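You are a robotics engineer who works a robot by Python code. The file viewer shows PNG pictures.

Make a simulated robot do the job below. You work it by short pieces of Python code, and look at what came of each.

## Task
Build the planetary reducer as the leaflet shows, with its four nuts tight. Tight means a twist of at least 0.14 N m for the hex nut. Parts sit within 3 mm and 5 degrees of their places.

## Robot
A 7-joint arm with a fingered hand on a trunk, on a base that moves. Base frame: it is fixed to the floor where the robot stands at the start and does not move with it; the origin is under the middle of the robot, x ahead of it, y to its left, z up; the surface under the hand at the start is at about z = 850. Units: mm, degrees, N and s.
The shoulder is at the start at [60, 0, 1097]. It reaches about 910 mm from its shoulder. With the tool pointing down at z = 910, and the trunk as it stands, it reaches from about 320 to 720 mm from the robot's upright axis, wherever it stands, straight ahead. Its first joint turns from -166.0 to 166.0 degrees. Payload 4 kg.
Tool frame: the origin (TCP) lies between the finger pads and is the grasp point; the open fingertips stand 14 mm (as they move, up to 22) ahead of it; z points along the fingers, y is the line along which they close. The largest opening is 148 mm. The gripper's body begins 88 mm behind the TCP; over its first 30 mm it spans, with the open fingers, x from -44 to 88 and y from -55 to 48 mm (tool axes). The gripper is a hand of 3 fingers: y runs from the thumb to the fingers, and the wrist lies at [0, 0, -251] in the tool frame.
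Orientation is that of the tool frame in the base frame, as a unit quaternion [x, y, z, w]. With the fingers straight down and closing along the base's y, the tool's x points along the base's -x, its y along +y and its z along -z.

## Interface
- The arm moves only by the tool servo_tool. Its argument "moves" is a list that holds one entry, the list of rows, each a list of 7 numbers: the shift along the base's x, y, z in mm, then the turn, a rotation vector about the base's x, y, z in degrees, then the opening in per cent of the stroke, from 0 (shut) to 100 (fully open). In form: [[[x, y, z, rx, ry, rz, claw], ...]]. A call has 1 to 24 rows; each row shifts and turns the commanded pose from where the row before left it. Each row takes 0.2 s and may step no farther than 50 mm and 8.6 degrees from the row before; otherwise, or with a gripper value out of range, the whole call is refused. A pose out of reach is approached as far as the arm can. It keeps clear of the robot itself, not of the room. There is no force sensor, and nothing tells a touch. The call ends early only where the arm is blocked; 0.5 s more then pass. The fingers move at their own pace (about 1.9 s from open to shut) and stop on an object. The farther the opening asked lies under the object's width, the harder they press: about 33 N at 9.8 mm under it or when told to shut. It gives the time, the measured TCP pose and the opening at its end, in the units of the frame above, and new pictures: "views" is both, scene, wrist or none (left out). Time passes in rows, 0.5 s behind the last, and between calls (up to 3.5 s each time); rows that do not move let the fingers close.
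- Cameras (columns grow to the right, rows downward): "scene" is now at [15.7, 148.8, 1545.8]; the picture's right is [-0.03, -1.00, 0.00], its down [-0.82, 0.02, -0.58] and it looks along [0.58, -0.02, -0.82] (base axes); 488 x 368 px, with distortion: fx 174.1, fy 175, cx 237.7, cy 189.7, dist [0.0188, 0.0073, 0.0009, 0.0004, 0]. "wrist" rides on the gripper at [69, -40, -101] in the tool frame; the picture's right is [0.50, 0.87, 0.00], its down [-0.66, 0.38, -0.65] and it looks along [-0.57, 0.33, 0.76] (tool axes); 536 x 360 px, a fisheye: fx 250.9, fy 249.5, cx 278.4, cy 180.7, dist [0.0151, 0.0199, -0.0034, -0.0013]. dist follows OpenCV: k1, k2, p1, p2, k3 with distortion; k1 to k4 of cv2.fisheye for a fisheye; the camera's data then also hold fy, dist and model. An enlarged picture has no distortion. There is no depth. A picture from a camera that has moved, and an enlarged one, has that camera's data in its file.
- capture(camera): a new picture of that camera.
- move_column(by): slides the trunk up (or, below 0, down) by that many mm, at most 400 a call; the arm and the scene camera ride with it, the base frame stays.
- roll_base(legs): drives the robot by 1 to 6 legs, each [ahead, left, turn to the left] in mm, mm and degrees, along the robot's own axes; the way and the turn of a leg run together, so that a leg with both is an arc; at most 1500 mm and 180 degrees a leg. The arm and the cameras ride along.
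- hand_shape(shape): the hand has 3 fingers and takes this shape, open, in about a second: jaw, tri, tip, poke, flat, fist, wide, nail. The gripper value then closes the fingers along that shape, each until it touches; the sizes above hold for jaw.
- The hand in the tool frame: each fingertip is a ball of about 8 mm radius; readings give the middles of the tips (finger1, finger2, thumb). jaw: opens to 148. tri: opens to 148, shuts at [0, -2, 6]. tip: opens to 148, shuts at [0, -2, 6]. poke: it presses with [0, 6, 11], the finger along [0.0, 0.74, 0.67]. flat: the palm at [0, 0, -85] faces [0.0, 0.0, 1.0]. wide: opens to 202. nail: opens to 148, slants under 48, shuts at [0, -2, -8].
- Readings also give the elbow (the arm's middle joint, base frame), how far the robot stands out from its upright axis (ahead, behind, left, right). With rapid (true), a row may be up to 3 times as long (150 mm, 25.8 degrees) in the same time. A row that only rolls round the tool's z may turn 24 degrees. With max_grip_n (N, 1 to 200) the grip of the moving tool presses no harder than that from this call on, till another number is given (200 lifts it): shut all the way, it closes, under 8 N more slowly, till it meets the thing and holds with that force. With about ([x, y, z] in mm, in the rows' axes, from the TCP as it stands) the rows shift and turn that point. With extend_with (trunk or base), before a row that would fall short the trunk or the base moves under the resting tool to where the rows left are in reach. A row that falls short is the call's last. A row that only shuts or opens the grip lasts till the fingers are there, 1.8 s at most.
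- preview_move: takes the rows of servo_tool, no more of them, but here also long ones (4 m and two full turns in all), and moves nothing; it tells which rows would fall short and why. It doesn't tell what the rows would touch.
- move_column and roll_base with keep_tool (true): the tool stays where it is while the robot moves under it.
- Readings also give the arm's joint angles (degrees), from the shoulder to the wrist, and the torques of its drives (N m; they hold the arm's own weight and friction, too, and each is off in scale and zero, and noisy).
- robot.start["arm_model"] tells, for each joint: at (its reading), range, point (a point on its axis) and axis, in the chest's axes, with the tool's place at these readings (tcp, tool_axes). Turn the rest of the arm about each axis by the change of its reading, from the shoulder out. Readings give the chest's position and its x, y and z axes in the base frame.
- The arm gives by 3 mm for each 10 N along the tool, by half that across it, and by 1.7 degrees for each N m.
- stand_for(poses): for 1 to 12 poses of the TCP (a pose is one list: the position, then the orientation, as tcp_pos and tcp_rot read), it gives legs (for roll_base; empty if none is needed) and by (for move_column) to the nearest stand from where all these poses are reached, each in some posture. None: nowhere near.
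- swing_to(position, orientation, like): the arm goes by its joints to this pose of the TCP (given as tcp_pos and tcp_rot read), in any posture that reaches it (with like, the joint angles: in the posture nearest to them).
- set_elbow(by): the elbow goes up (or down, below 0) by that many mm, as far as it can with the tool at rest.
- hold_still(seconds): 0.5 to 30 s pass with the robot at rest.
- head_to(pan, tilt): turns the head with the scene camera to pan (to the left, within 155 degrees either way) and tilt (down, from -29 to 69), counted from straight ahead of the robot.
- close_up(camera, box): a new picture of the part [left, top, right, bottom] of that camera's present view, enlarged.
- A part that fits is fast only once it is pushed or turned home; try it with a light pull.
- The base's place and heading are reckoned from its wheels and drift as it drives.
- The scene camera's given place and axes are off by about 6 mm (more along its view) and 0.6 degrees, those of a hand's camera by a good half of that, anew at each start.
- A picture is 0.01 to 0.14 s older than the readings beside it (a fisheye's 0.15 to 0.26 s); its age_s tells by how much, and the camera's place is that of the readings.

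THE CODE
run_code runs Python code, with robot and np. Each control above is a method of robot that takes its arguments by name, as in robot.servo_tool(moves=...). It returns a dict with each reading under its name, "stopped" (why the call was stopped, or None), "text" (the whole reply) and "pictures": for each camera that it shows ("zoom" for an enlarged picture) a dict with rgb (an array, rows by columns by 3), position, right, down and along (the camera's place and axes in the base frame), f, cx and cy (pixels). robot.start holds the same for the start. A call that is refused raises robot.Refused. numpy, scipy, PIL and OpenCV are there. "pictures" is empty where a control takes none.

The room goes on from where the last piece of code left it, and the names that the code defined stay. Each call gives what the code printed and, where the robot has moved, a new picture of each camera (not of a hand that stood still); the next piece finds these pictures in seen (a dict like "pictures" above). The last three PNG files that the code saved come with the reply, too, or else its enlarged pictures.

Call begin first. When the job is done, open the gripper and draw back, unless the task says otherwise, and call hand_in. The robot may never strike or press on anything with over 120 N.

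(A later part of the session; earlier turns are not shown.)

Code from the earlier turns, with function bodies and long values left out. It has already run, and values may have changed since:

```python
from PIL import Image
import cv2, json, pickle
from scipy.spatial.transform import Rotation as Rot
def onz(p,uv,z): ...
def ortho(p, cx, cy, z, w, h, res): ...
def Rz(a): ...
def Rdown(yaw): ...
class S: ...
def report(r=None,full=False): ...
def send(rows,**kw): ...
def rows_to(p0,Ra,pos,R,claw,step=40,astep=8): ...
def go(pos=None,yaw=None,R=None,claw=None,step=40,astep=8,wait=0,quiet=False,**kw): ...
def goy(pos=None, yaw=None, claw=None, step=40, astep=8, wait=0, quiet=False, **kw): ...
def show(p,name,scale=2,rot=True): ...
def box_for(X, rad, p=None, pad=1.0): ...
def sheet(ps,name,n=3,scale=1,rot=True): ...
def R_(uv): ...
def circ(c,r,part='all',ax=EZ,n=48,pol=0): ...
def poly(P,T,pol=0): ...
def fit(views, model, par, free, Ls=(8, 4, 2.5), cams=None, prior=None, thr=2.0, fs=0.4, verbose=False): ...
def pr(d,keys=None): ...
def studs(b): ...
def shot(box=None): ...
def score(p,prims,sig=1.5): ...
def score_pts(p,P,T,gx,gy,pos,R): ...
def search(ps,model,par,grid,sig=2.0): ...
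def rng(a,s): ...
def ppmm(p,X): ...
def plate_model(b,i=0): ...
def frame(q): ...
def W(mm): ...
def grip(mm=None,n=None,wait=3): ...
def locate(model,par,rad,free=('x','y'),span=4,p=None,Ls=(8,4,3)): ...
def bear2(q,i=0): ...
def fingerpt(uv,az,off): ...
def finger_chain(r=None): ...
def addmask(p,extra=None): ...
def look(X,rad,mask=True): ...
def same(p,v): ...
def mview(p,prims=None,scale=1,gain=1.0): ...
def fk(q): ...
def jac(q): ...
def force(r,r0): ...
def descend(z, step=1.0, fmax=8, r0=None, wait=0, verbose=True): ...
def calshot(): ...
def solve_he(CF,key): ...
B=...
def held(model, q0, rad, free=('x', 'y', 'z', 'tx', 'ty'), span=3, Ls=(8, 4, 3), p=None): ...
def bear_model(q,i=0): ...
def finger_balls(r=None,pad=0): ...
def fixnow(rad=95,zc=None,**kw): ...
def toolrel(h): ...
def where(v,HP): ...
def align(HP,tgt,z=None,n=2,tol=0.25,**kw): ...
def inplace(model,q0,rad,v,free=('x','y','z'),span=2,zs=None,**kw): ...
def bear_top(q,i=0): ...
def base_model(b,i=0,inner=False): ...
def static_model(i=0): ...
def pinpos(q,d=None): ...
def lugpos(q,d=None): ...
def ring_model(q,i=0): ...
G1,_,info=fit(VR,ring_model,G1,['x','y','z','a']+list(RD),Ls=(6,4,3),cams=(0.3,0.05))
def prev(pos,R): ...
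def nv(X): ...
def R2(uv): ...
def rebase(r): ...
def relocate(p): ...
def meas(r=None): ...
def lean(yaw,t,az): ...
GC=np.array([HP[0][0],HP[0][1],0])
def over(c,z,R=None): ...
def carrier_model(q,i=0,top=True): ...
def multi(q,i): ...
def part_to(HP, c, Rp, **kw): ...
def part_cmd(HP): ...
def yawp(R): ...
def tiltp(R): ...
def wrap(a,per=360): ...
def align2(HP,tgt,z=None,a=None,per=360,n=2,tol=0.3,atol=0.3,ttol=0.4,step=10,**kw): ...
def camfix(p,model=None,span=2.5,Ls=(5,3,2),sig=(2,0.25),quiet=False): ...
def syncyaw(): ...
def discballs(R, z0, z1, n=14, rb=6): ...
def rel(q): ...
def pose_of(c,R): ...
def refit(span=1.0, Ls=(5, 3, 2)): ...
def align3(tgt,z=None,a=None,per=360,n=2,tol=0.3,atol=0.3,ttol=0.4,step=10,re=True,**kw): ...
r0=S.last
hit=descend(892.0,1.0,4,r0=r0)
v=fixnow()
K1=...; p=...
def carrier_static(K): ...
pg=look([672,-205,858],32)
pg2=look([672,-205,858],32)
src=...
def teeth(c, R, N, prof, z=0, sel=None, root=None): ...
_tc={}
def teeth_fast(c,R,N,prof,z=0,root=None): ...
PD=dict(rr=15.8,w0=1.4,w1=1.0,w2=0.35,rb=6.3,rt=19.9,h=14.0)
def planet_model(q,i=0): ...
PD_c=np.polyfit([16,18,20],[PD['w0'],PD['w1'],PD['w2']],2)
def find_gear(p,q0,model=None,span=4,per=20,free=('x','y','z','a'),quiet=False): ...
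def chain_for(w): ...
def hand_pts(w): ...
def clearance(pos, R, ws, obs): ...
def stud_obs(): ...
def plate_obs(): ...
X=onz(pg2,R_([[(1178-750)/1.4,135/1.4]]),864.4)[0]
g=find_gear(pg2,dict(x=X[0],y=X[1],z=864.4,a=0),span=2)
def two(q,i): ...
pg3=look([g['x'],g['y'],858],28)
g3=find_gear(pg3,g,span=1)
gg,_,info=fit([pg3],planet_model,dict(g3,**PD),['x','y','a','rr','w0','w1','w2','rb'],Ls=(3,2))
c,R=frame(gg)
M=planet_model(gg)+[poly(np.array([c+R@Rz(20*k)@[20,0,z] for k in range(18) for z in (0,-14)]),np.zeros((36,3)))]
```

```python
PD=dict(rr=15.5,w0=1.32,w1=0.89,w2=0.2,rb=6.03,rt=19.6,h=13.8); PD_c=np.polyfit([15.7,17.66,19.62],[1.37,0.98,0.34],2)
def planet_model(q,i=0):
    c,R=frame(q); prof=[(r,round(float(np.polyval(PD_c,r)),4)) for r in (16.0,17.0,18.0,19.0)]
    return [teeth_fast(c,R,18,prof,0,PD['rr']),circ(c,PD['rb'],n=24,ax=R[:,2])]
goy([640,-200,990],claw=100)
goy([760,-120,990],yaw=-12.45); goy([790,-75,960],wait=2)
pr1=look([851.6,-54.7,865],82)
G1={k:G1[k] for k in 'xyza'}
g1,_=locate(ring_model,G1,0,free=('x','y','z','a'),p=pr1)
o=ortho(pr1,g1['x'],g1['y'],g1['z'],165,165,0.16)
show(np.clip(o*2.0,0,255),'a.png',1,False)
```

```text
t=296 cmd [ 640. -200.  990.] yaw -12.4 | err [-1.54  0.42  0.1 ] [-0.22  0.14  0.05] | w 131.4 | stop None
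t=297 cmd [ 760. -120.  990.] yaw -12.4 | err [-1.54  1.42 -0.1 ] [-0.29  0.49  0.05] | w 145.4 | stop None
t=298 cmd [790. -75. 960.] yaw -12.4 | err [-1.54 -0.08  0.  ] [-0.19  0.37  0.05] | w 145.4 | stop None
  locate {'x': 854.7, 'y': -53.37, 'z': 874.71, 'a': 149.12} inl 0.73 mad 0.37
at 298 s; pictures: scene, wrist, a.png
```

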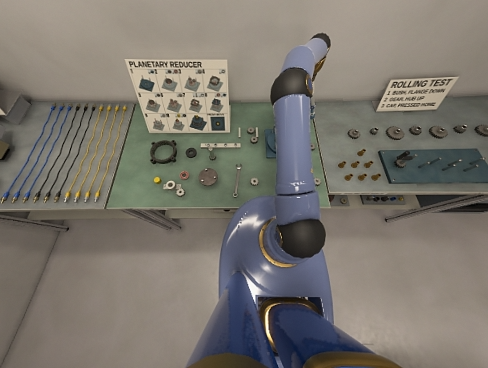

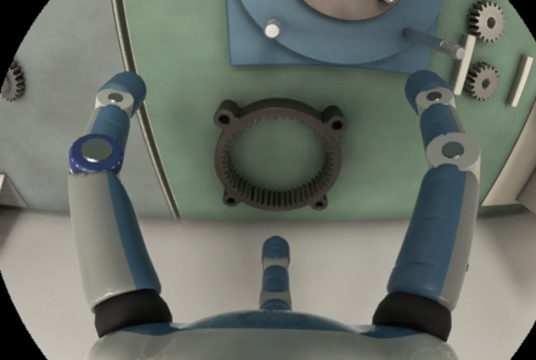

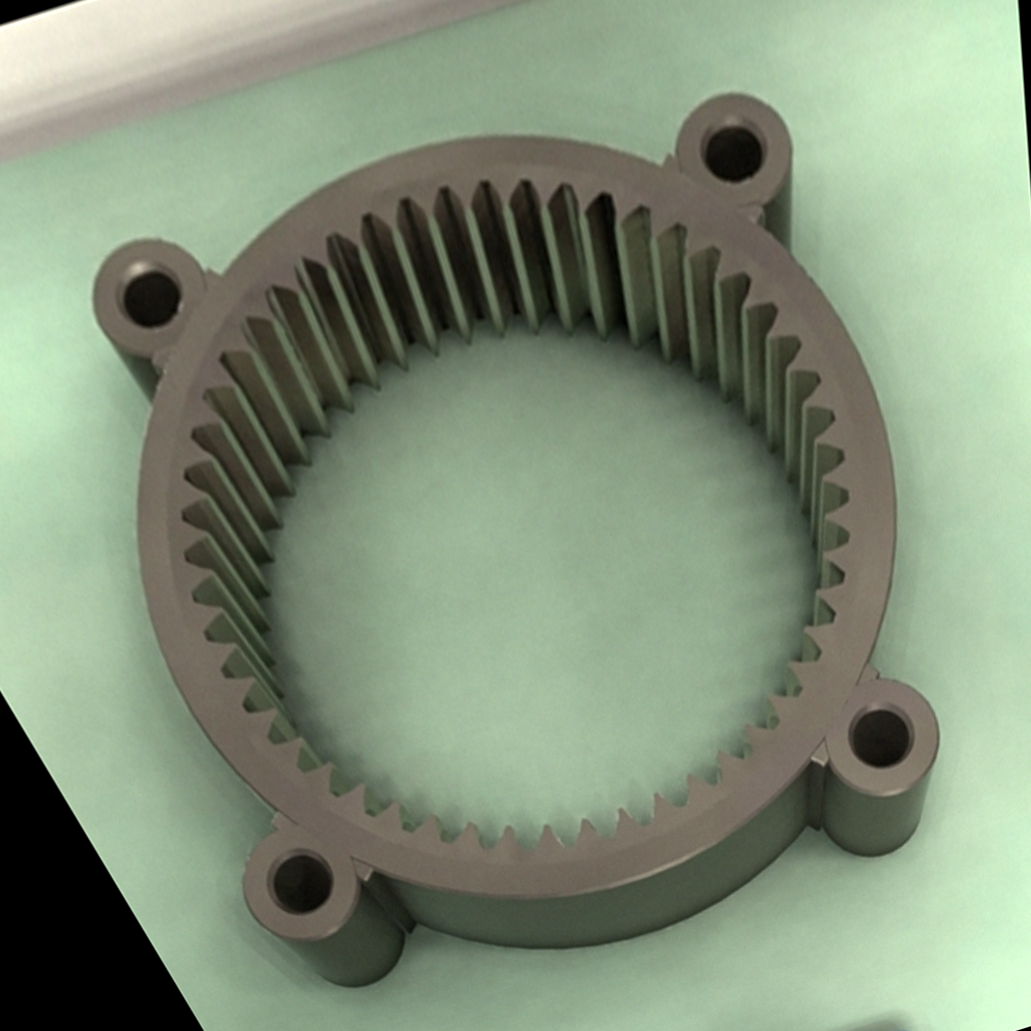

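```python
RD=dict(Ro=60.9,H=23.5,Rl=68.05,rl=9.2,rh=4.5,wa=0.65,wb=2.3,rroot=53.5)
def ring_model(q,i=0):
    d=dict(RD); d.update({k:q[k] for k in RD if k in q}); c,R=frame(q); ax=R[:,2]; ph=q.get('ph',S.ph)
    M=[circ(c-0.2*ax,d['Ro'],(70,290),n=60,ax=ax),circ(c-(d['H']-.2)*ax,d['Ro'],(-40,40),n=20,ax=ax)]
    for P in lugpos(q,d): M+=[circ(P-1.0*ax,d['rh'],(100,260),n=10,ax=ax),circ(P-.2*ax,d['rl'],(90,270),n=12,ax=ax)]
    prof=[(r,round(d['wa']+(d['wb']-d['wa'])*(r-50)/3,7)) for r in (50,51.5,53)]
    M.append(teeth_fast(c,R@Rz(ph),51,prof,0,None))
    return M
S.ph=0
def ring_phase(p,g):
    g=search(p,lambda q,i:ring_model(q)[-1:],dict(g,ph=0),dict(ph=np.arange(0,360/51,0.25)),1.2)
    g,_,info=fit([p],ring_model,g,['x','y','z','a','ph'],Ls=(3,2,2)); pr(g); print(info['inl'],info['mad']); return g
g1=ring_phase(pr1,g1)
gg,_,info=fit([pr1],ring_model,dict(g1,**RD),['x','y','z','a','ph','Ro','H','rl','rh','wa','wb'],Ls=(3,2,2)); pr(gg); print(info['inl'],info['mad'])
RD.update({k:gg[k] for k in RD}); S.ph=gg['ph']; PH_FAR=gg['ph']
print('tooth phase at each lug',[round(wrap(gg['ph']-90*k,360/51),2) for k in range(4)])
show(mview(pr1,ring_model(gg),2,gain=1.8),'a.png',1)
```

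```text
{'x': 854.52, 'y': -53.46, 'z': 875.09, 'a': 149.18, 'ph': 0.89}
[0.8602150537634409] [0.3938449626884586]
{'x': 854.04, 'y': -53.59, 'z': 875.71, 'a': 149.14, 'ph': 0.9, 'Ro': 60.58, 'H': 23.7, 'Rl': 68.05, 'rl': 9.07, 'rh': 4.66, 'wa': 0.65, 'wb': 2.3, 'rroot': 53.5}
[0.8575268817204301] [0.3240978004980034]
tooth phase at each lug [np.float64(0.9), np.float64(2.67), np.float64(-2.63), np.float64(-0.86)]
at 298 s; pictures: a.png
```

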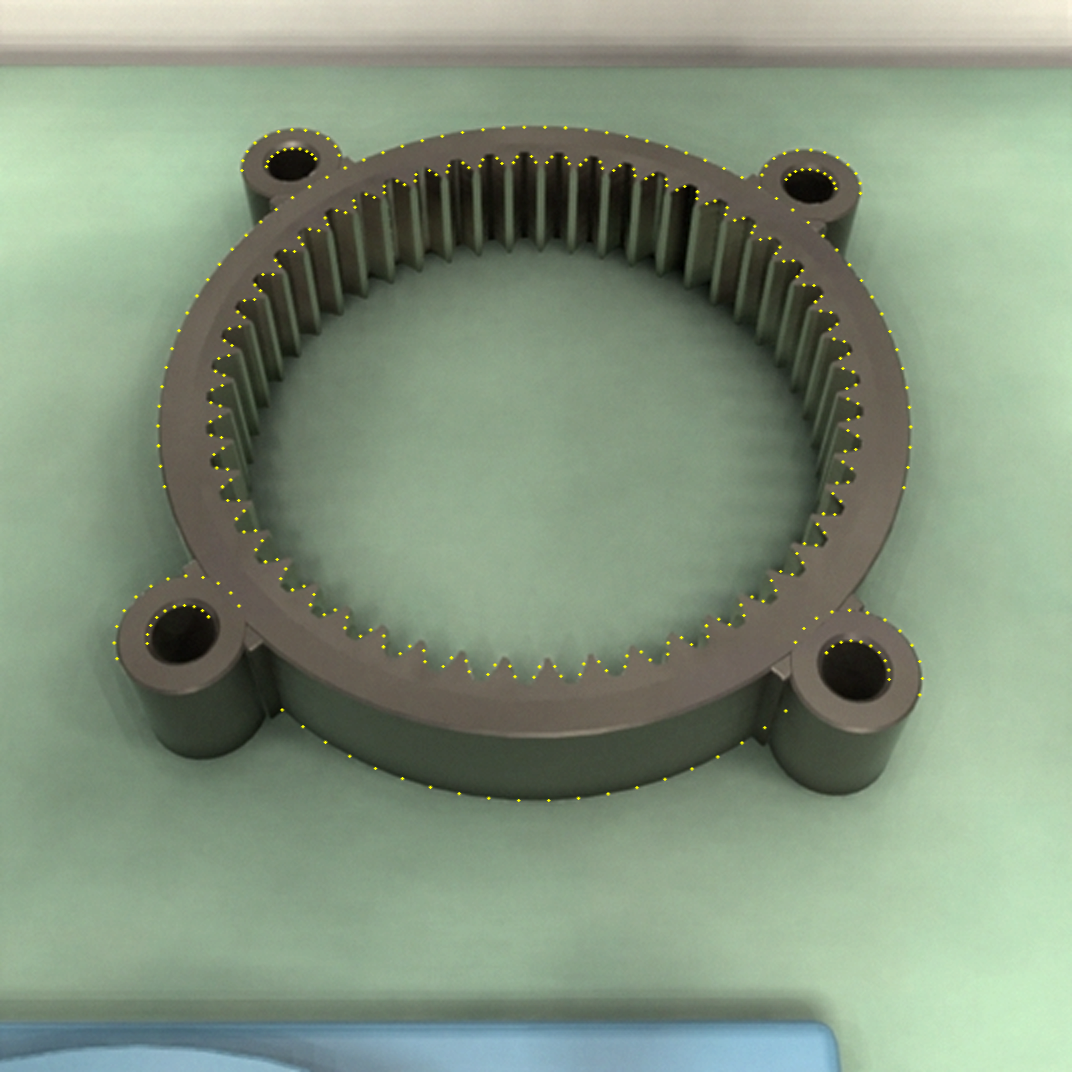

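```python
PH_FAR=0.882; S.ph=PH_FAR
src=r'''
def phi_for(theta,ring_a,ph): 
    gap=ring_a+ph+180/51; return (theta+51/18*(gap-theta))%20
def best_yaw(pos,cands,ws,obs,pref=-90,good=6):
    sc=[(clearance(pos,Rdown(y),ws,obs)[0],y) for y in cands]
    ok=[s for s in sc if s[0]>=min(good,max(s[0] for s in sc)-0.3)]
    c,y=min(ok,key=lambda s:abs(s[1]-pref)); print('  yaw %.1f clearance %.1f'%(y,c)); return y
def travel(xy,z,yaw,zsafe=985,claw=None,wait=1):
    if S.pos[2]<zsafe: go([S.pos[0],S.pos[1],zsafe],step=25,quiet=True)
    syncyaw(); goy([xy[0],xy[1],max(zsafe,z)],yaw=yaw,claw=claw,quiet=True,step=35)
    goy([xy[0],xy[1],z],step=25,wait=wait,quiet=True)
def tiny(): Image.new('RGB',(8,8)).save('z.png')
def pick_planet(xy,obs,pref=-90,wopen=54):
    y0=best_yaw([xy[0],xy[1],866],np.arange(-200,41,10.),[wopen],obs,pref)
    travel(xy,918,y0,claw=W(wopen),wait=3)
    p=look([xy[0],xy[1],862],42); g=find_gear(p,dict(x=xy[0],y=xy[1],z=864.2,a=0),span=12)
    assert g['inl']>0.5
    y=best_yaw([g['x'],g['y'],866],g['a']%20+np.arange(-220,41,20.),[38,wopen],obs,y0)
    goy(over(g,905,Rdown(y)),yaw=y,quiet=True); goy(over(g,884),step=10,wait=1,quiet=True)
    p=look([g['x'],g['y'],862],30); g2=find_gear(p,g,span=2); assert g2['inl']>0.45
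    y=y+wrap(g2['a']-y,20); zg=g2['z']+2.4
    assert abs(g2['z']-864.2)<4
    goy(over(g2,zg+4,Rdown(y)),yaw=y,step=8,quiet=True); r0=S.last
    if descend(zg,2,4,verbose=False): print('  touched at',S.pos[2]); go(S.pos+[0,0,1.5],quiet=True)
    grip(None,12); go(S.pos+[0,0,8],step=4,quiet=True); go(S.pos+[0,0,25],step=12,wait=1,quiet=True)
    S.H=dict(model=planet_model,rad=30,free=('x','y','z','a','tx','ty'),HP=(np.array([GC[0],GC[1],2.4]),S.R.T@Rz(g2['a'])))
    p=look(S.pos,30); q=find_gear(p,pose_of(*part_cmd(S.H['HP'])),span=2); S.H['HP']=toolrel(rel(dict(q,tx=0,ty=0)))
    q=refit(); print('  rel',S.H['HP'][0],'tilt',round(q['tx'],2),round(q['ty'],2),'a-yaw',round(wrap(q['a']-S.yaw,20),2))
    S.heldballs=discballs(20,4,14)
'''
open('vis.py','a').write(src); exec(src)
RING_A=B['a']+135; print(phi_for(K1['a'],RING_A,PH_FAR))
K1.update(z=887.5,tx=0,ty=0); PIN=pinpos(K1); print(PIN)
for k in range(3):
    obs=stud_obs()+[(P[0],P[1],19.6,901.5) for j,P in enumerate(PIN) if j!=k]
    print(k,[(int(y),clearance([*PIN[k][:2],903],Rdown(y),[38,47],obs)[0]) for y in 10.7+np.arange(-120,0,20)])
obsT=stud_obs()+plate_obs()
pick_planet([692.5,-205],obsT,pref=-60)
show(mview(S.H['p'],planet_model(S.H['q'])),'a.png',1.3)
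```

```text
10.732686855469638
[array([634.78, -65.74, 887.5 ]), array([685.33, -92.42, 887.5 ]), array([683.16, -35.3 , 887.5 ])]
0 [(-109, -6.1), (-89, 1.8), (-69, -5.5), (-49, -6.1), (-29, -6.7), (-9, -6.4)]
1 [(-109, -6.1), (-89, 1.8), (-69, -5.5), (-49, -6.8), (-29, -10.0), (-9, -5.5)]
2 [(-109, -6.1), (-89, -9.8), (-69, -5.5), (-49, -6.1), (-29, 1.8), (-9, -5.5)]
  yaw -60.0 clearance 7.9
  gear {'x': 689.68, 'y': -205.53, 'z': 863.75, 'a': 14.88} inl 1.00 mad 0.15
  yaw -65.1 clearance 8.6
  gear {'x': 689.55, 'y': -204.44, 'z': 862.16, 'a': 14.81} inl 0.99 mad 0.16
  grip w 34.8 [[20.4, 12.0, 6.1], [-21.1, 11.7, 5.4], [0.6, -23.7, 5.1]] stop None
  gear {'x': 688.47, 'y': -205.32, 'z': 897.34, 'a': 15.08} inl 0.67 mad 0.35
  in hand: moved [ 0.26 -0.14 -0.4 ] [ 0.07 -0.81  0.23] inl 0.69 mad 0.15
  rel [ 0.06 -0.38  0.62] tilt 0.07 -0.81 a-yaw 0.5
at 309 s; pictures: scene, wrist, a.png
```

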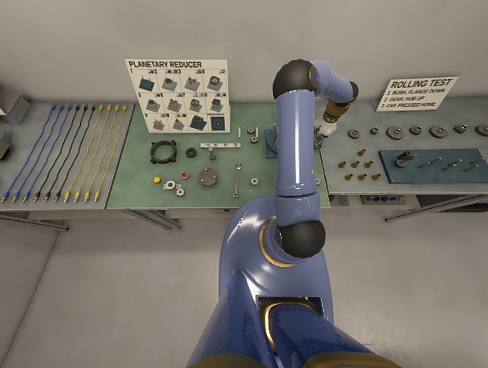

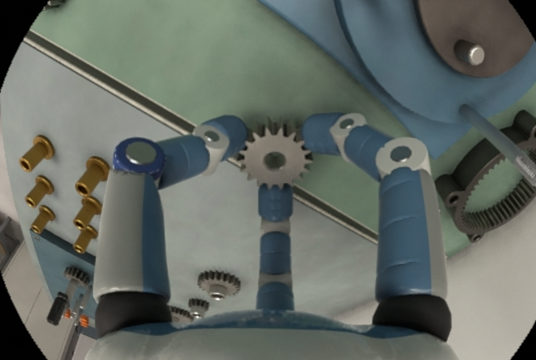

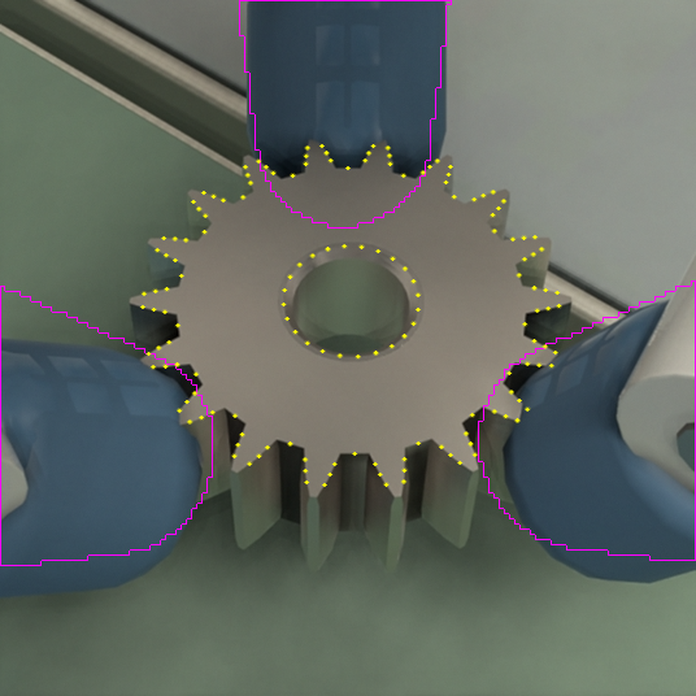

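```python
src=r'''
def look_static(X,rad,v):
    p=shot(box_for(X,rad)); addmask(p,S.heldballs); return same(p,v)
def measure_carrier(K,v,placed=(),free=('x','y','a')):
    p=look_static([K['x'],K['y'],K['z']],58,v)
    if placed:
        ex=np.array([[*(np.array([g['x'],g['y'],g['z']])+[r*np.cos(t),r*np.sin(t),-h]),7.5] for g in placed for h in (3,10) for r,n in ((14,14),(6,5)) for t in np.linspace(0,6.283,n,endpoint=False)])
        t,Rt=v['tool']; ex[:,:3]=(ex[:,:3]-t)@Rt
        m=p['mask'].copy(); addmask(p,ex); p['mask']|=m
    q=search(p,carrier_model,K,dict(a=rng(3,0.5)),1.5)
    q,_,info=fit([p],carrier_model,q,list(free),Ls=(5,3,2),prior={k:(K[k],0.5) for k in 'xy'}); print('  carrier',{k:round(float(q[k]),2) for k in free},'inl %.2f'%info['inl'][0]); S.pc=p; return q
'''
open('vis.py','a').write(src); exec(src)
K1.update(x=667.5,y=-64.45)
travel(PIN[0],945,-89.3,wait=2)
v=fixnow(); K1=measure_carrier(K1,v); PIN=pinpos(K1); phi=phi_for(K1['a'],RING_A,PH_FAR); print(phi)
im=mview(S.pc,carrier_model(K1))
v,c,R=align3(PIN[0],z=919,a=phi,per=20,n=2,tol=0.35)
sheet([im,mview(v,static_model())],'a.png',scale=1.2)
```

```text
camfix: tool-cmd [-2.05 -1.3  -0.13] [-0.17  0.39 -0.02] inl 0.72 mad 0.24
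  carrier {'x': 667.89, 'y': -64.7, 'a': -177.64} inl 0.37
10.404342441873723
  in hand: moved [ 0.12 -0.14 -0.2 ] [ 0.31  0.99 -0.31] inl 0.75 mad 0.16
  part z 920.20 off [-3.17 -0.25] tilt [-0.06  0.59] yaw -9.08 err 0.52 tool-cmd [-2.77 -0.47  1.39] inl 0.75 mad 0.25
  part z 918.30 off [-1.44  0.6 ] tilt [0.11 0.14] yaw -9.51 err 0.08 tool-cmd [-4.21  0.13 -0.51] inl 0.76 mad 0.28
  part z 918.54 off [1.18 0.29] tilt [ 0.08 -0.01] yaw -9.59 err 0.00 tool-cmd [-3.02  0.41 -0.26] inl 0.76 mad 0.26
at 314 s; pictures: scene, wrist, a.png
```

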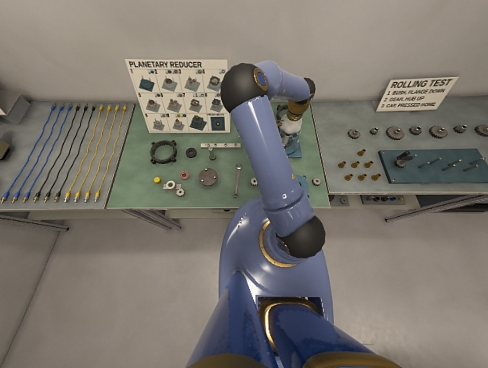

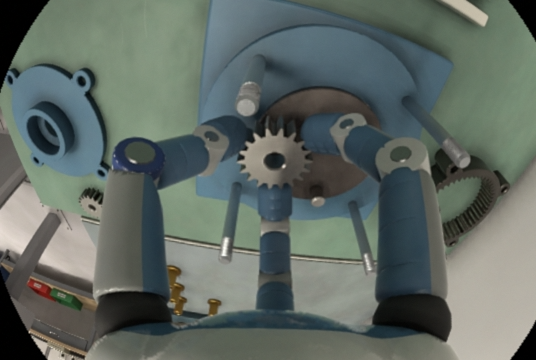

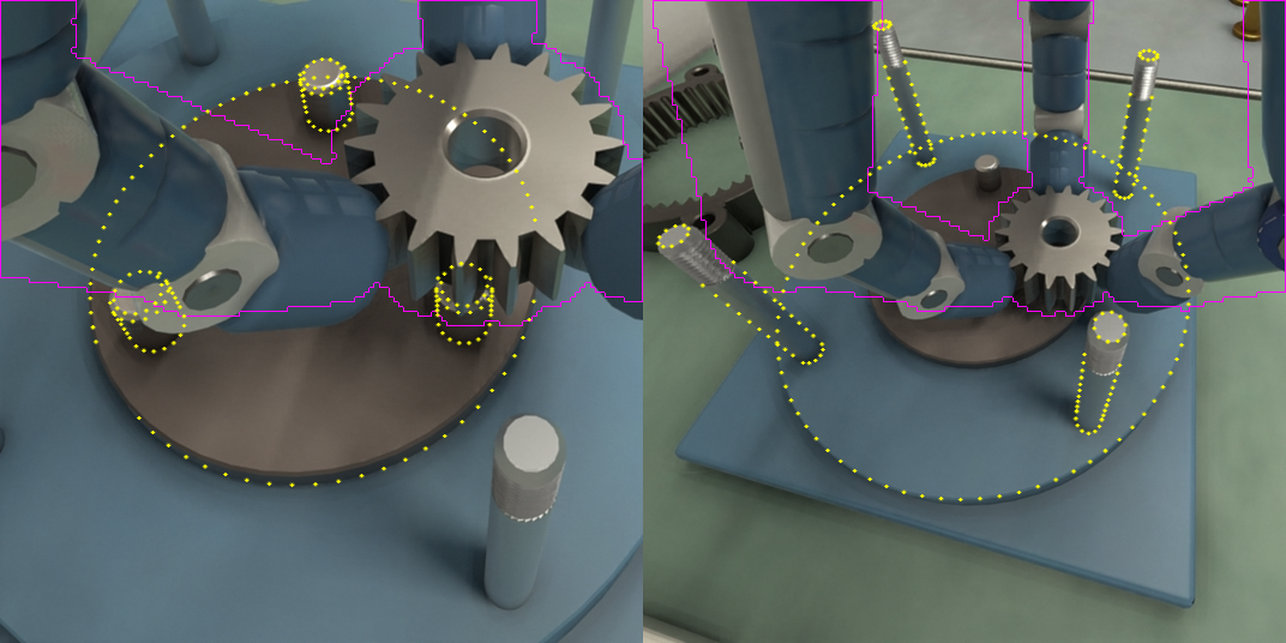

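```python
def tc(tag):
    v=fixnow(quiet=True); print(tag,'cmd',S.pos,'tool-cmd',v['tool'][0]-S.pos,'meas-cmd',meas()[0]-S.pos,'rot',Rot.from_matrix(v['tool'][1]@S.R.T).as_rotvec(degrees=True)); return v
go(S.pos+[0,0,4],wait=1,quiet=True); tc('up')
S.last=robot.hold_still(seconds=1); tc('hold')
go(S.pos,wait=2,quiet=True); tc('zero')
for d in ([-1,0,0],[-0.5,0,0],[0.5,0,0],[0.5,0,0],[0.5,0,0],[0,0,-1],[0,0,-1],[0,0,-1],[0,0.5,0],[0,-0.5,0]):
    go(S.pos+d,wait=2,quiet=True); tc(str(d))
tiny()
```

```text
up cmd [639.38 -66.1  923.62] tool-cmd [-2.39 -0.61 -1.46] meas-cmd [-1.71 -1.49  0.78] rot [-0.03  0.38  0.12]
hold cmd [639.38 -66.1  923.62] tool-cmd [-2.35 -0.46  0.  ] meas-cmd [-1.71 -1.39  0.68] rot [-0.01  0.4   0.14]
zero cmd [639.38 -66.1  923.62] tool-cmd [-2.34 -0.45 -0.02] meas-cmd [-1.71 -1.39  0.68] rot [-0.    0.4   0.14]
[-1, 0, 0] cmd [638.38 -66.1  923.62] tool-cmd [-2.35 -0.73  0.42] meas-cmd [-1.11 -0.19 -0.02] rot [-0.03  0.39  0.14]
[-0.5, 0, 0] cmd [637.88 -66.1  923.62] tool-cmd [-1.71 -0.64 -0.15] meas-cmd [-0.61 -0.29 -0.02] rot [-0.02  0.39  0.13]
[0.5, 0, 0] cmd [638.38 -66.1  923.62] tool-cmd [-2.25 -0.6  -0.14] meas-cmd [-1.11 -0.19 -0.02] rot [-0.    0.4   0.13]
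[0.5, 0, 0] cmd [638.88 -66.1  923.62] tool-cmd [-2.74 -0.63 -0.12] meas-cmd [-1.61 -0.29 -0.02] rot [-0.02  0.41  0.13]
[0.5, 0, 0] cmd [639.38 -66.1  923.62] tool-cmd [-2.02 -0.21  0.36] meas-cmd [-1.21  0.51  1.28] rot [-0.03  0.39  0.13]
[0, 0, -1] cmd [639.38 -66.1  922.62] tool-cmd [-2.09 -0.11 -0.3 ] meas-cmd [-0.61 -0.99  1.18] rot [-0.    0.41  0.13]
[0, 0, -1] cmd [639.38 -66.1  921.62] tool-cmd [-1.97  0.04  0.19] meas-cmd [-1.81  1.11 -0.12] rot [-0.01  0.41  0.13]
[0, 0, -1] cmd [639.38 -66.1  920.62] tool-cmd [-1.8   0.19 -0.49] meas-cmd [-0.21  0.81  0.08] rot [-0.    0.41  0.12]
[0, 0.5, 0] cmd [639.38 -65.6  920.62] tool-cmd [-1.85 -0.43 -0.36] meas-cmd [-0.21  0.31  0.18] rot [-0.    0.4   0.12]
[0, -0.5, 0] cmd [639.38 -66.1  920.62] tool-cmd [-1.86  0.11 -0.37] meas-cmd [-0.21  0.81  0.18] rot [-0.    0.41  0.13]
at 324 s; pictures: scene, wrist, z.png
```

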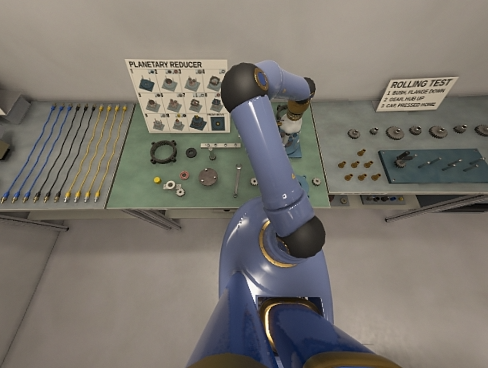

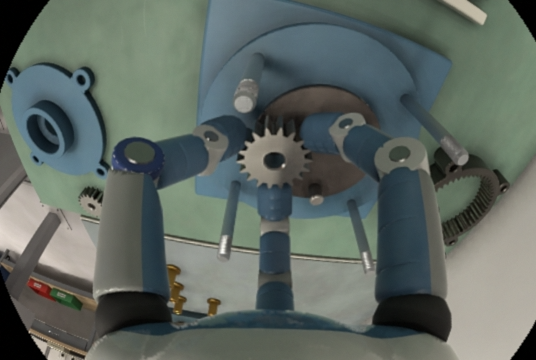

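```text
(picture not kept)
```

```python
src=r'''
def hop_to(pos,R=None,h=2.0,wait=3):
    R=S.R if R is None else R; pos=np.asarray(pos,float)
    rows=rows_to(S.pos,S.R,pos+[0,0,h],R,S.claw)+[[0]*6+[S.claw]]+[[0,0,-h,0,0,0,S.claw]]+[[0]*6+[S.claw]]*wait
    r=send(rows)
    if r['stopped']: raise RuntimeError('stopped')
    return r
def align3(tgt,z=None,a=None,per=360,n=2,tol=0.3,atol=0.3,ttol=0.5,step=10,re=True,**kw):
    H=S.H
    if z is not None:
        c,R=part_cmd(H['HP']); go(S.pos+[0,0,z-c[2]],step=step,wait=3,quiet=True)
    for k in range(n+1):
        if re and k==0 or re=='all': refit()
        HP=H['HP']; v=fixnow(quiet=True,**kw); c,R=where(v,HP); e=np.asarray(tgt)[:2]-c[:2]; t=tiltp(R); ea=0 if a is None else wrap(a-yawp(R),per)
        print('  part z %.2f'%c[2],'off',-e,'tilt',t,'yaw %.2f err %.2f'%(yawp(R),-ea),'tool-cmd',v['tool'][0]-S.pos,'inl %.2f mad %.2f'%v['q_'])
        if (np.linalg.norm(e)<tol and abs(ea)<atol and np.linalg.norm(t)<ttol) or k==n: break
        if np.linalg.norm(e)>6 or np.linalg.norm(t)>6: raise RuntimeError('large offset')
        if np.linalg.norm(t)<ttol*0.6: t=t*0
        cc,Rc=part_cmd(HP); Rn=Rot.from_rotvec([-t[0],-t[1],ea],degrees=True).as_matrix()@Rc@HP[1].T
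        hop_to(cc+[e[0],e[1],0]-Rn@HP[0],Rn)
    syncyaw(); S.v=v; return v,c,R
def travel(xy,z,yaw,zsafe=985,claw=None,wait=3):
    if S.pos[2]<zsafe: go([S.pos[0],S.pos[1],zsafe],step=25,quiet=True)
    syncyaw(); goy([xy[0],xy[1],max(zsafe,z)],yaw=yaw,claw=claw,quiet=True,step=35)
    goy([xy[0],xy[1],z],step=25,wait=wait,quiet=True)
'''
open('vis.py','a').write(src); exec(src)
S.pos=S.pos+[-1.9,-0.1,0]
v,c,R=align3(PIN[0],z=917.5,a=phi,per=20,n=3,tol=0.3)
tiny()
```

```text
in hand: moved [-0.24  0.05 -0.11] [-0.23  0.27  0.28] inl 0.75 mad 0.16
  part z 917.32 off [ 1.64 -0.08] tilt [-0.15  0.31] yaw -9.31 err 0.28 tool-cmd [-0.43  0.11 -0.07] inl 0.78 mad 0.27
  part z 917.25 off [ 0.6  -0.18] tilt [ 0.02 -0.16] yaw -9.82 err -0.22 tool-cmd [ 0.17 -0.08 -0.13] inl 0.76 mad 0.30
  part z 917.17 off [-0.14 -0.23] tilt [ 0.02 -0.19] yaw -9.81 err -0.21 tool-cmd [ 0.02 -0.31 -0.22] inl 0.74 mad 0.26
at 327 s; pictures: scene, wrist, z.png
```

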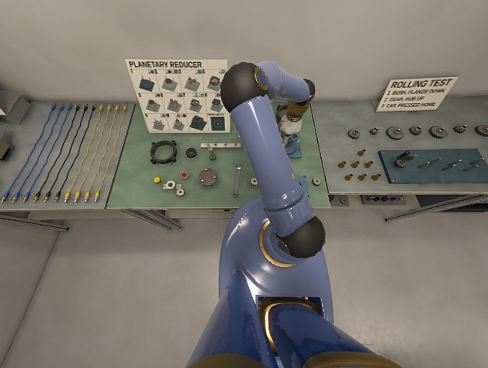

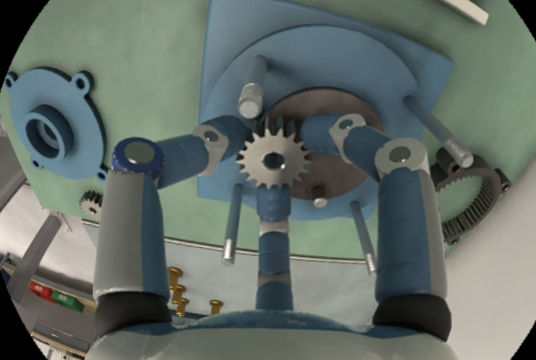

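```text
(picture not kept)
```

```python
src=r'''
def set_planet(ztop,wrel=45,f=3.5):
    r0=S.last; c,R=part_cmd(S.H['HP']); zf=S.pos[2]+ztop-c[2]
    hit=descend(zf-0.5,1.5,f,r0=r0,verbose=False); c,R=part_cmd(S.H['HP']); print('  hit',hit,'planet top (cmd) %.1f'%c[2],'F',force(S.last,r0))
    return hit,c[2]-ztop
def release_up(w,up=40):
    grip(w); go(S.pos+[0,0,12],step=6,quiet=True); go(S.pos+[0,0,up-12],step=15,wait=3,quiet=True); S.heldballs=None
'''
open('vis.py','a').write(src); exec(src)
hit,gap=set_planet(901.3)
assert gap<3
if hit: go(S.pos+[0,0,1.0],quiet=True)
release_up(46,50); grip(90)
v=fixnow()
p=look_static([*PIN[0][:2],901],30,v); g=find_gear(p,dict(x=PIN[0][0],y=PIN[0][1],z=901.3,a=phi),span=1.5); PL=[g]
K1=measure_carrier(K1,v,PL); print('want',phi_for(K1['a'],RING_A,PH_FAR),'have',g['a']%20)
sheet([mview(p,planet_model(g)),mview(S.pc,carrier_model(K1))],'a.png')
```

```text
hit False planet top (cmd) 900.8 F [ 0.19 -0.02  1.75]
  grip w 44.3 [[25.8, 14.4, 6.1], [-27.0, 14.2, 6.4], [0.1, -28.6, 4.2]] stop None
  grip w 90.3 [[45.7, 25.6, 5.9], [-46.1, 27.3, 5.9], [0.0, -52.3, 6.1]] stop None
  camfix: tool-cmd [-0.52 -0.65  0.65] [-0.03  0.25 -0.29] inl 0.78 mad 0.19
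  gear {'x': 634.29, 'y': -66.88, 'z': 901.78, 'a': 9.43} inl 1.00 mad 0.19
  carrier {'x': 667.28, 'y': -64.85, 'a': -176.52} inl 0.48
want 8.351737214146056 have 9.428753647331767
at 340 s; pictures: scene, wrist, a.png
```

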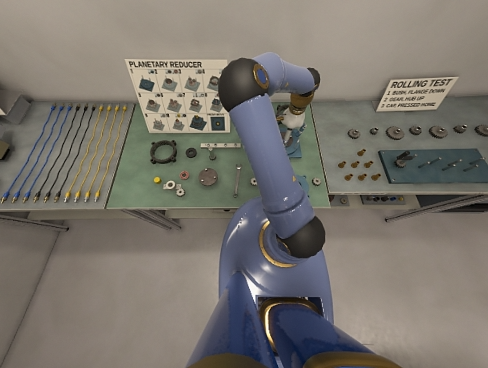

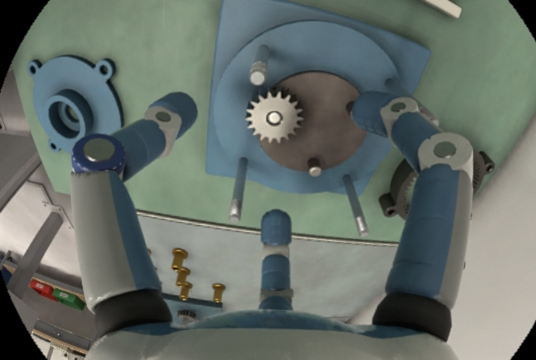

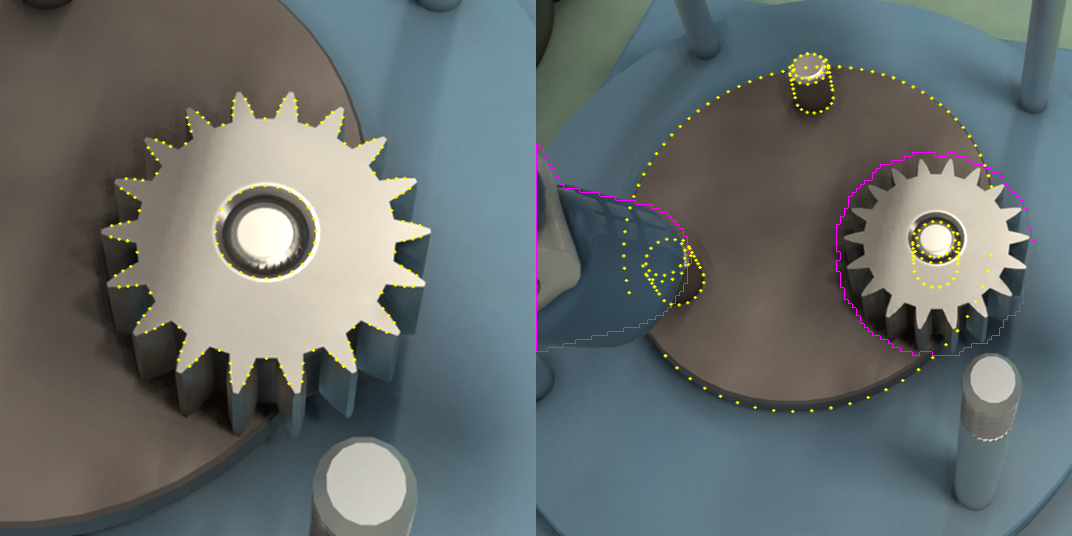

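```python
travel([650,95],985,-42.45,zsafe=985,claw=100,wait=4)
pv=look([675,105,858],85)
o=ortho(pv,675,105,863,200,200,0.25).copy()
for k in range(-100,101,20):
    cv2.line(o,(int((100-k)/.25),0),(int((100-k)/.25),10),(255,255,0),1); cv2.putText(o,str(105+k),(int((100-k)/.25)-12,24),0,0.4,(255,255,0),1)
    cv2.line(o,(0,int((100-k)/.25)),(10,int((100-k)/.25)),(255,255,0),1); cv2.putText(o,str(675+k),(12,int((100-k)/.25)+4),0,0.4,(255,255,0),1)
show(o,'a.png',1,False)
```

```text
at 344 s; pictures: scene, wrist, a.png
```

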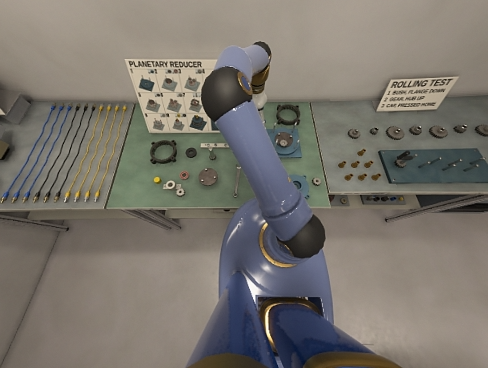

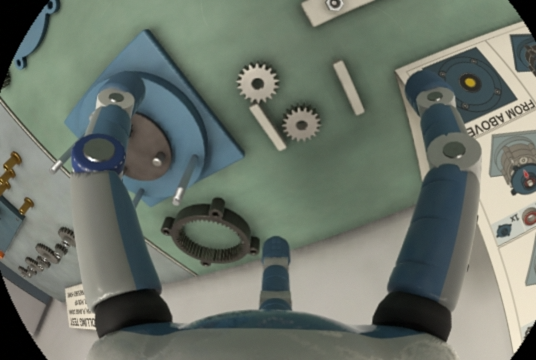

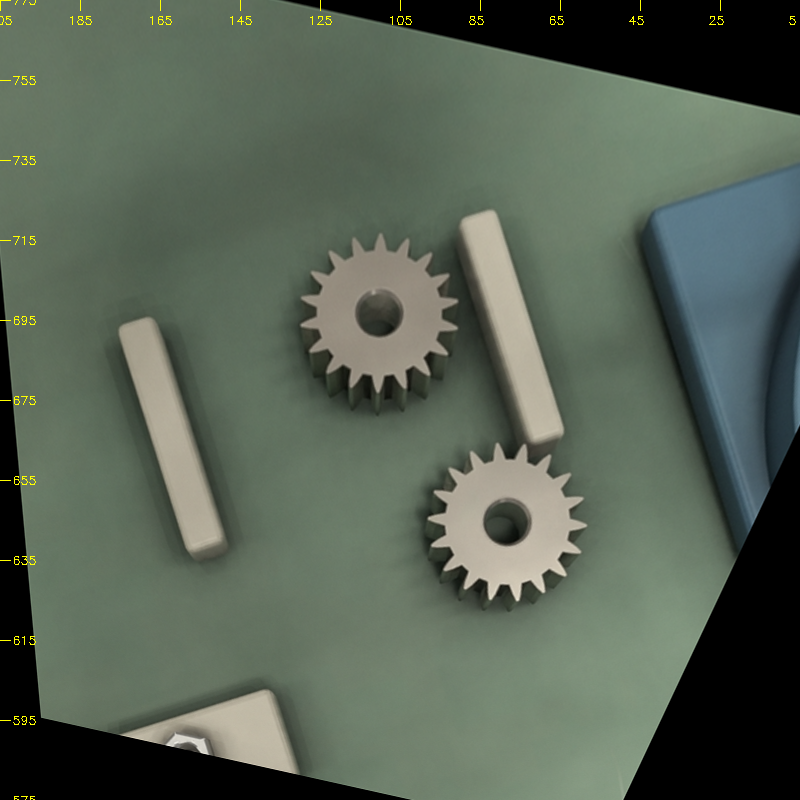

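```python
def seg_obs(a,b,r,z): return [(*(np.array(a)+s*(np.array(b,float)-a)),r,z) for s in np.linspace(0,1,12)]
BARS=seg_obs((669,69.5),(717,85),5.3,863)+seg_obs((641,154),(690,170),5.3,863)
STRIP=seg_obs((588,143),(528,318),13,868)
obs=stud_obs()+plate_obs()+BARS+STRIP+[(697,110,19.6,864.2)]
pick_planet([644.5,78],obs,pref=-42,wopen=50)
show(mview(S.H['p'],planet_model(S.H['q'])),'a.png',1)
```

```text
yaw -90.0 clearance 4.7
  gear {'x': 643.67, 'y': 77.52, 'z': 863.92, 'a': 7.5} inl 1.00 mad 0.15
  yaw -92.5 clearance 4.0
  gear {'x': 643.78, 'y': 77.74, 'z': 861.65, 'a': 7.24} inl 1.00 mad 0.18
  grip w 33.6 [[21.4, 13.3, 4.9], [-20.7, 12.8, 5.1], [0.5, -24.6, 5.1]] stop None
  gear {'x': 643.23, 'y': 77.2, 'z': 896.53, 'a': 7.33} inl 0.79 mad 0.21
  in hand: moved [ 0.04 -0.06 -0.08] [-0.11 -0.29  0.09] inl 0.78 mad 0.13
  rel [0.01 0.32 0.6 ] tilt -0.11 -0.29 a-yaw 0.17
at 353 s; pictures: scene, wrist, a.png
```

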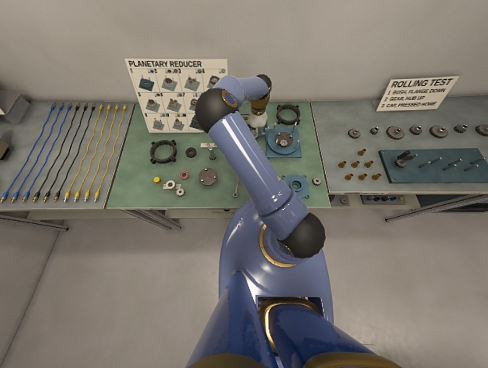

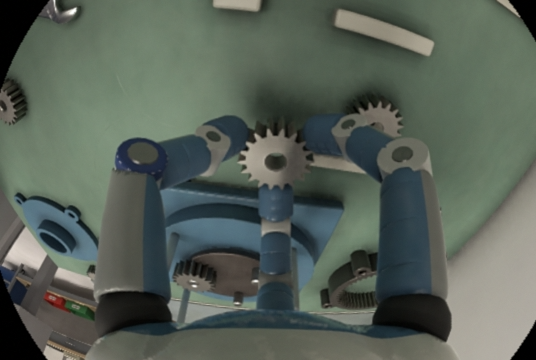

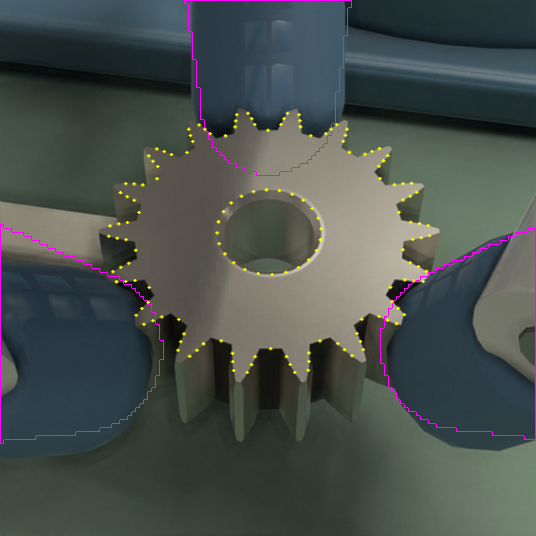

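```python
src=r'''
def place_planet(K,k,PL,phi_fn,pref=-80,wrel=44):
    PIN=pinpos(K); zt=K['z']+13.8; phi=phi_fn(K)
    obs=stud_obs()+S.more_obs+[(g['x'],g['y'],19.6,zt) for g in PL]+[(P[0],P[1],5,zt) for j,P in enumerate(PIN) if j!=k]
    dy=wrap(yawp(part_cmd(S.H['HP'])[1])-S.yaw,20)
    y=best_yaw([*PIN[k][:2],zt+1],(phi-dy)%20+np.arange(-220,41,20.),[36,wrel+1],obs,pref,good=4)
    travel(PIN[k],max(zt+48,965),y,zsafe=990)
    v=fixnow(quiet=True); K=measure_carrier(K,v,PL); PIN=pinpos(K); phi=phi_fn(K); print('  phi',phi)
    c,R=where(v,S.H['HP']); go(S.pos+np.r_[PIN[k][:2]-c[:2],0],quiet=True)
    v,c,R=align3(PIN[k],z=zt+16.3,a=phi,per=20,n=3,tol=0.33,atol=0.5)
    assert np.linalg.norm(c[:2]-PIN[k][:2])<0.8
    hit,gap=set_planet(zt-(c[2]-part_cmd(S.H['HP'])[0][2]))
    if gap>3.5: raise RuntimeError('planet stuck %.1f high'%gap)
    if hit: go(S.pos+[0,0,1.0],quiet=True)
    release_up(wrel,975-S.pos[2]); goy([K['x']-15*np.cos(np.radians(S.yaw+30)),K['y']-15*np.sin(np.radians(S.yaw+30)),985],claw=100,wait=7,quiet=True)
    return survey(K,PL+[dict(x=PIN[k][0],y=PIN[k][1],z=zt,a=phi)],phi_fn)
def survey(K,PL,phi_fn):
    v=fixnow(quiet=True); p=look_static([K['x'],K['y'],K['z']+10],62,v); out=[]
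    for g in PL: out.append(find_gear(p,dict(x=g['x'],y=g['y'],z=K['z']+13.8,a=g['a']),span=1.4))
    if len(out)==3:
        c=np.mean([[g['x'],g['y']] for g in out],0); K=dict(K,x=c[0],y=c[1]); K['a']+=np.mean([wrap(np.degrees(np.arctan2(g['y']-c[1],g['x']-c[0]))-K['a'],120) for g in out]); print('  carrier',c,K['a'])
    else: K=measure_carrier(K,v,out)
    print('  want %.2f'%phi_fn(K),'have',[round(float(g['a']%20),2) for g in out],'tops',[round(float(g['z']),1) for g in out])
    show(mview(p,sum([planet_model(g) for g in out],[])),'a.png',1); return K,out
'''
open('vis.py','a').write(src); exec(src)
S.more_obs=[]
phi1=lambda K: phi_for(K['a'],RING_A,PH_FAR)
K1,PL=place_planet(K1,2,PL,phi1)
```

```text
yaw -131.8 clearance 8.4
  carrier {'x': 667.41, 'y': -64.66, 'a': -176.68} inl 0.24
  phi 8.63953465504369
  in hand: moved [-0.07  0.06 -0.02] [ 0.01 -0.11 -0.16] inl 0.77 mad 0.18
  part z 916.55 off [ 0.9  -0.75] tilt [ 0.15 -0.41] yaw -32.03 err -0.67 tool-cmd [ 0.31 -1.31 -1.03] inl 0.59 mad 0.24
  part z 916.74 off [0.05 0.53] tilt [ 0.07 -0.11] yaw -31.15 err 0.22 tool-cmd [ 0.36 -0.78 -0.84] inl 0.58 mad 0.21
  part z 916.96 off [ 0.07 -0.25] tilt [ 0.05 -0.08] yaw -31.16 err 0.20 tool-cmd [ 0.44 -1.04 -0.62] inl 0.57 mad 0.21
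  hit False planet top (cmd) 901.4 F [-0.52  0.24  2.39]
  grip w 42.8 [[25.5, 15.8, 6.0], [-25.5, 15.1, 5.9], [0.0, -29.0, 6.3]] stop None
  gear {'x': 634.79, 'y': -66.88, 'z': 902.48, 'a': 10.45} inl 1.00 mad 0.16
  gear {'x': 681.79, 'y': -34.92, 'z': 902.4, 'a': 8.91} inl 1.00 mad 0.16
  carrier {'x': 667.32, 'y': -64.61, 'a': -174.82} inl 0.34
  want 5.22 have [10.45, 8.91] tops [902.5, 902.4]
at 374 s; pictures: scene, wrist, a.png
```

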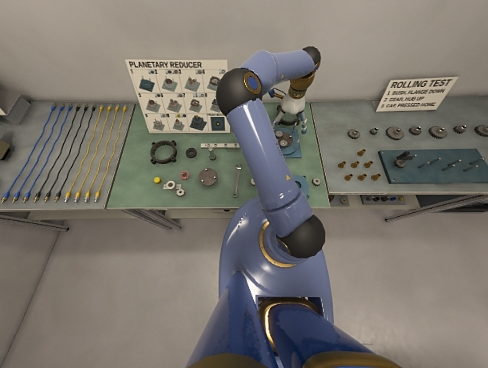

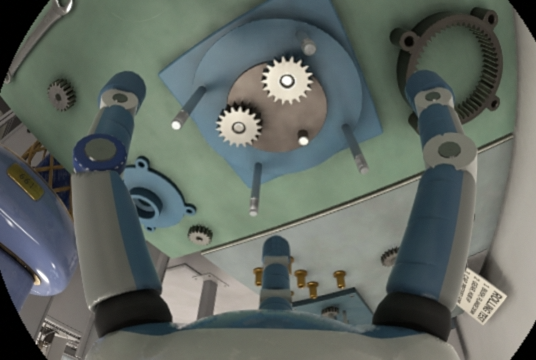

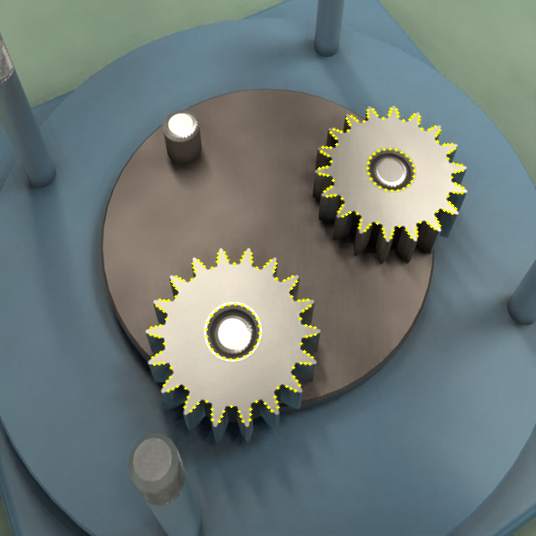

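```python
def gridmap(p,cx,cy,z,w,h,res,st=50,gain=1.0):
    o=np.clip(ortho(p,cx,cy,z,w,h,res)*gain,0,255).astype(np.uint8).copy()
    for y in range(int(np.ceil((cy-w/2)/st))*st,int(cy+w/2),st):
        j=int((cy+w/2-y)/res); cv2.line(o,(j,0),(j,10),(255,255,0),1); cv2.putText(o,str(y),(j-12,24),0,0.4,(255,255,0),1)
    for x in range(int(np.ceil((cx-h/2)/st))*st,int(cx+h/2),st):
        i=int((cx+h/2-x)/res); cv2.line(o,(0,i),(10,i),(255,255,0),1); cv2.putText(o,str(x),(12,i+4),0,0.4,(255,255,0),1)
    return o
travel([540,-190],1020,-200,claw=100,wait=4); report(full=True)
pv=look([480,-210,860],130)
show(gridmap(pv,480,-205,863,260,240,0.35),'a.png',1,False)
```

```text
t=377 cmd [ 540. -190. 1020.] yaw 160.0 | err [0.26 0.32 0.  ] [ 0.19 -0.27  0.08] | w 148.2 | stop None
  q [-39.8, 55.3, -92.3, 123.3, 59.3, 73.5, 48.0] tau [-0.1, -10.4, -6.33, -3.31, 0.21, 0.02, 0.04] elbow [363.0, 76.1, 1342.0] chest [126.0, -157.3, 1151.9] 
  tips [[70.6, 41.0, 5.5], [-71.6, 41.5, 6.2], [0.7, -82.5, 6.0]]
at 377 s; pictures: scene, wrist, a.png
```

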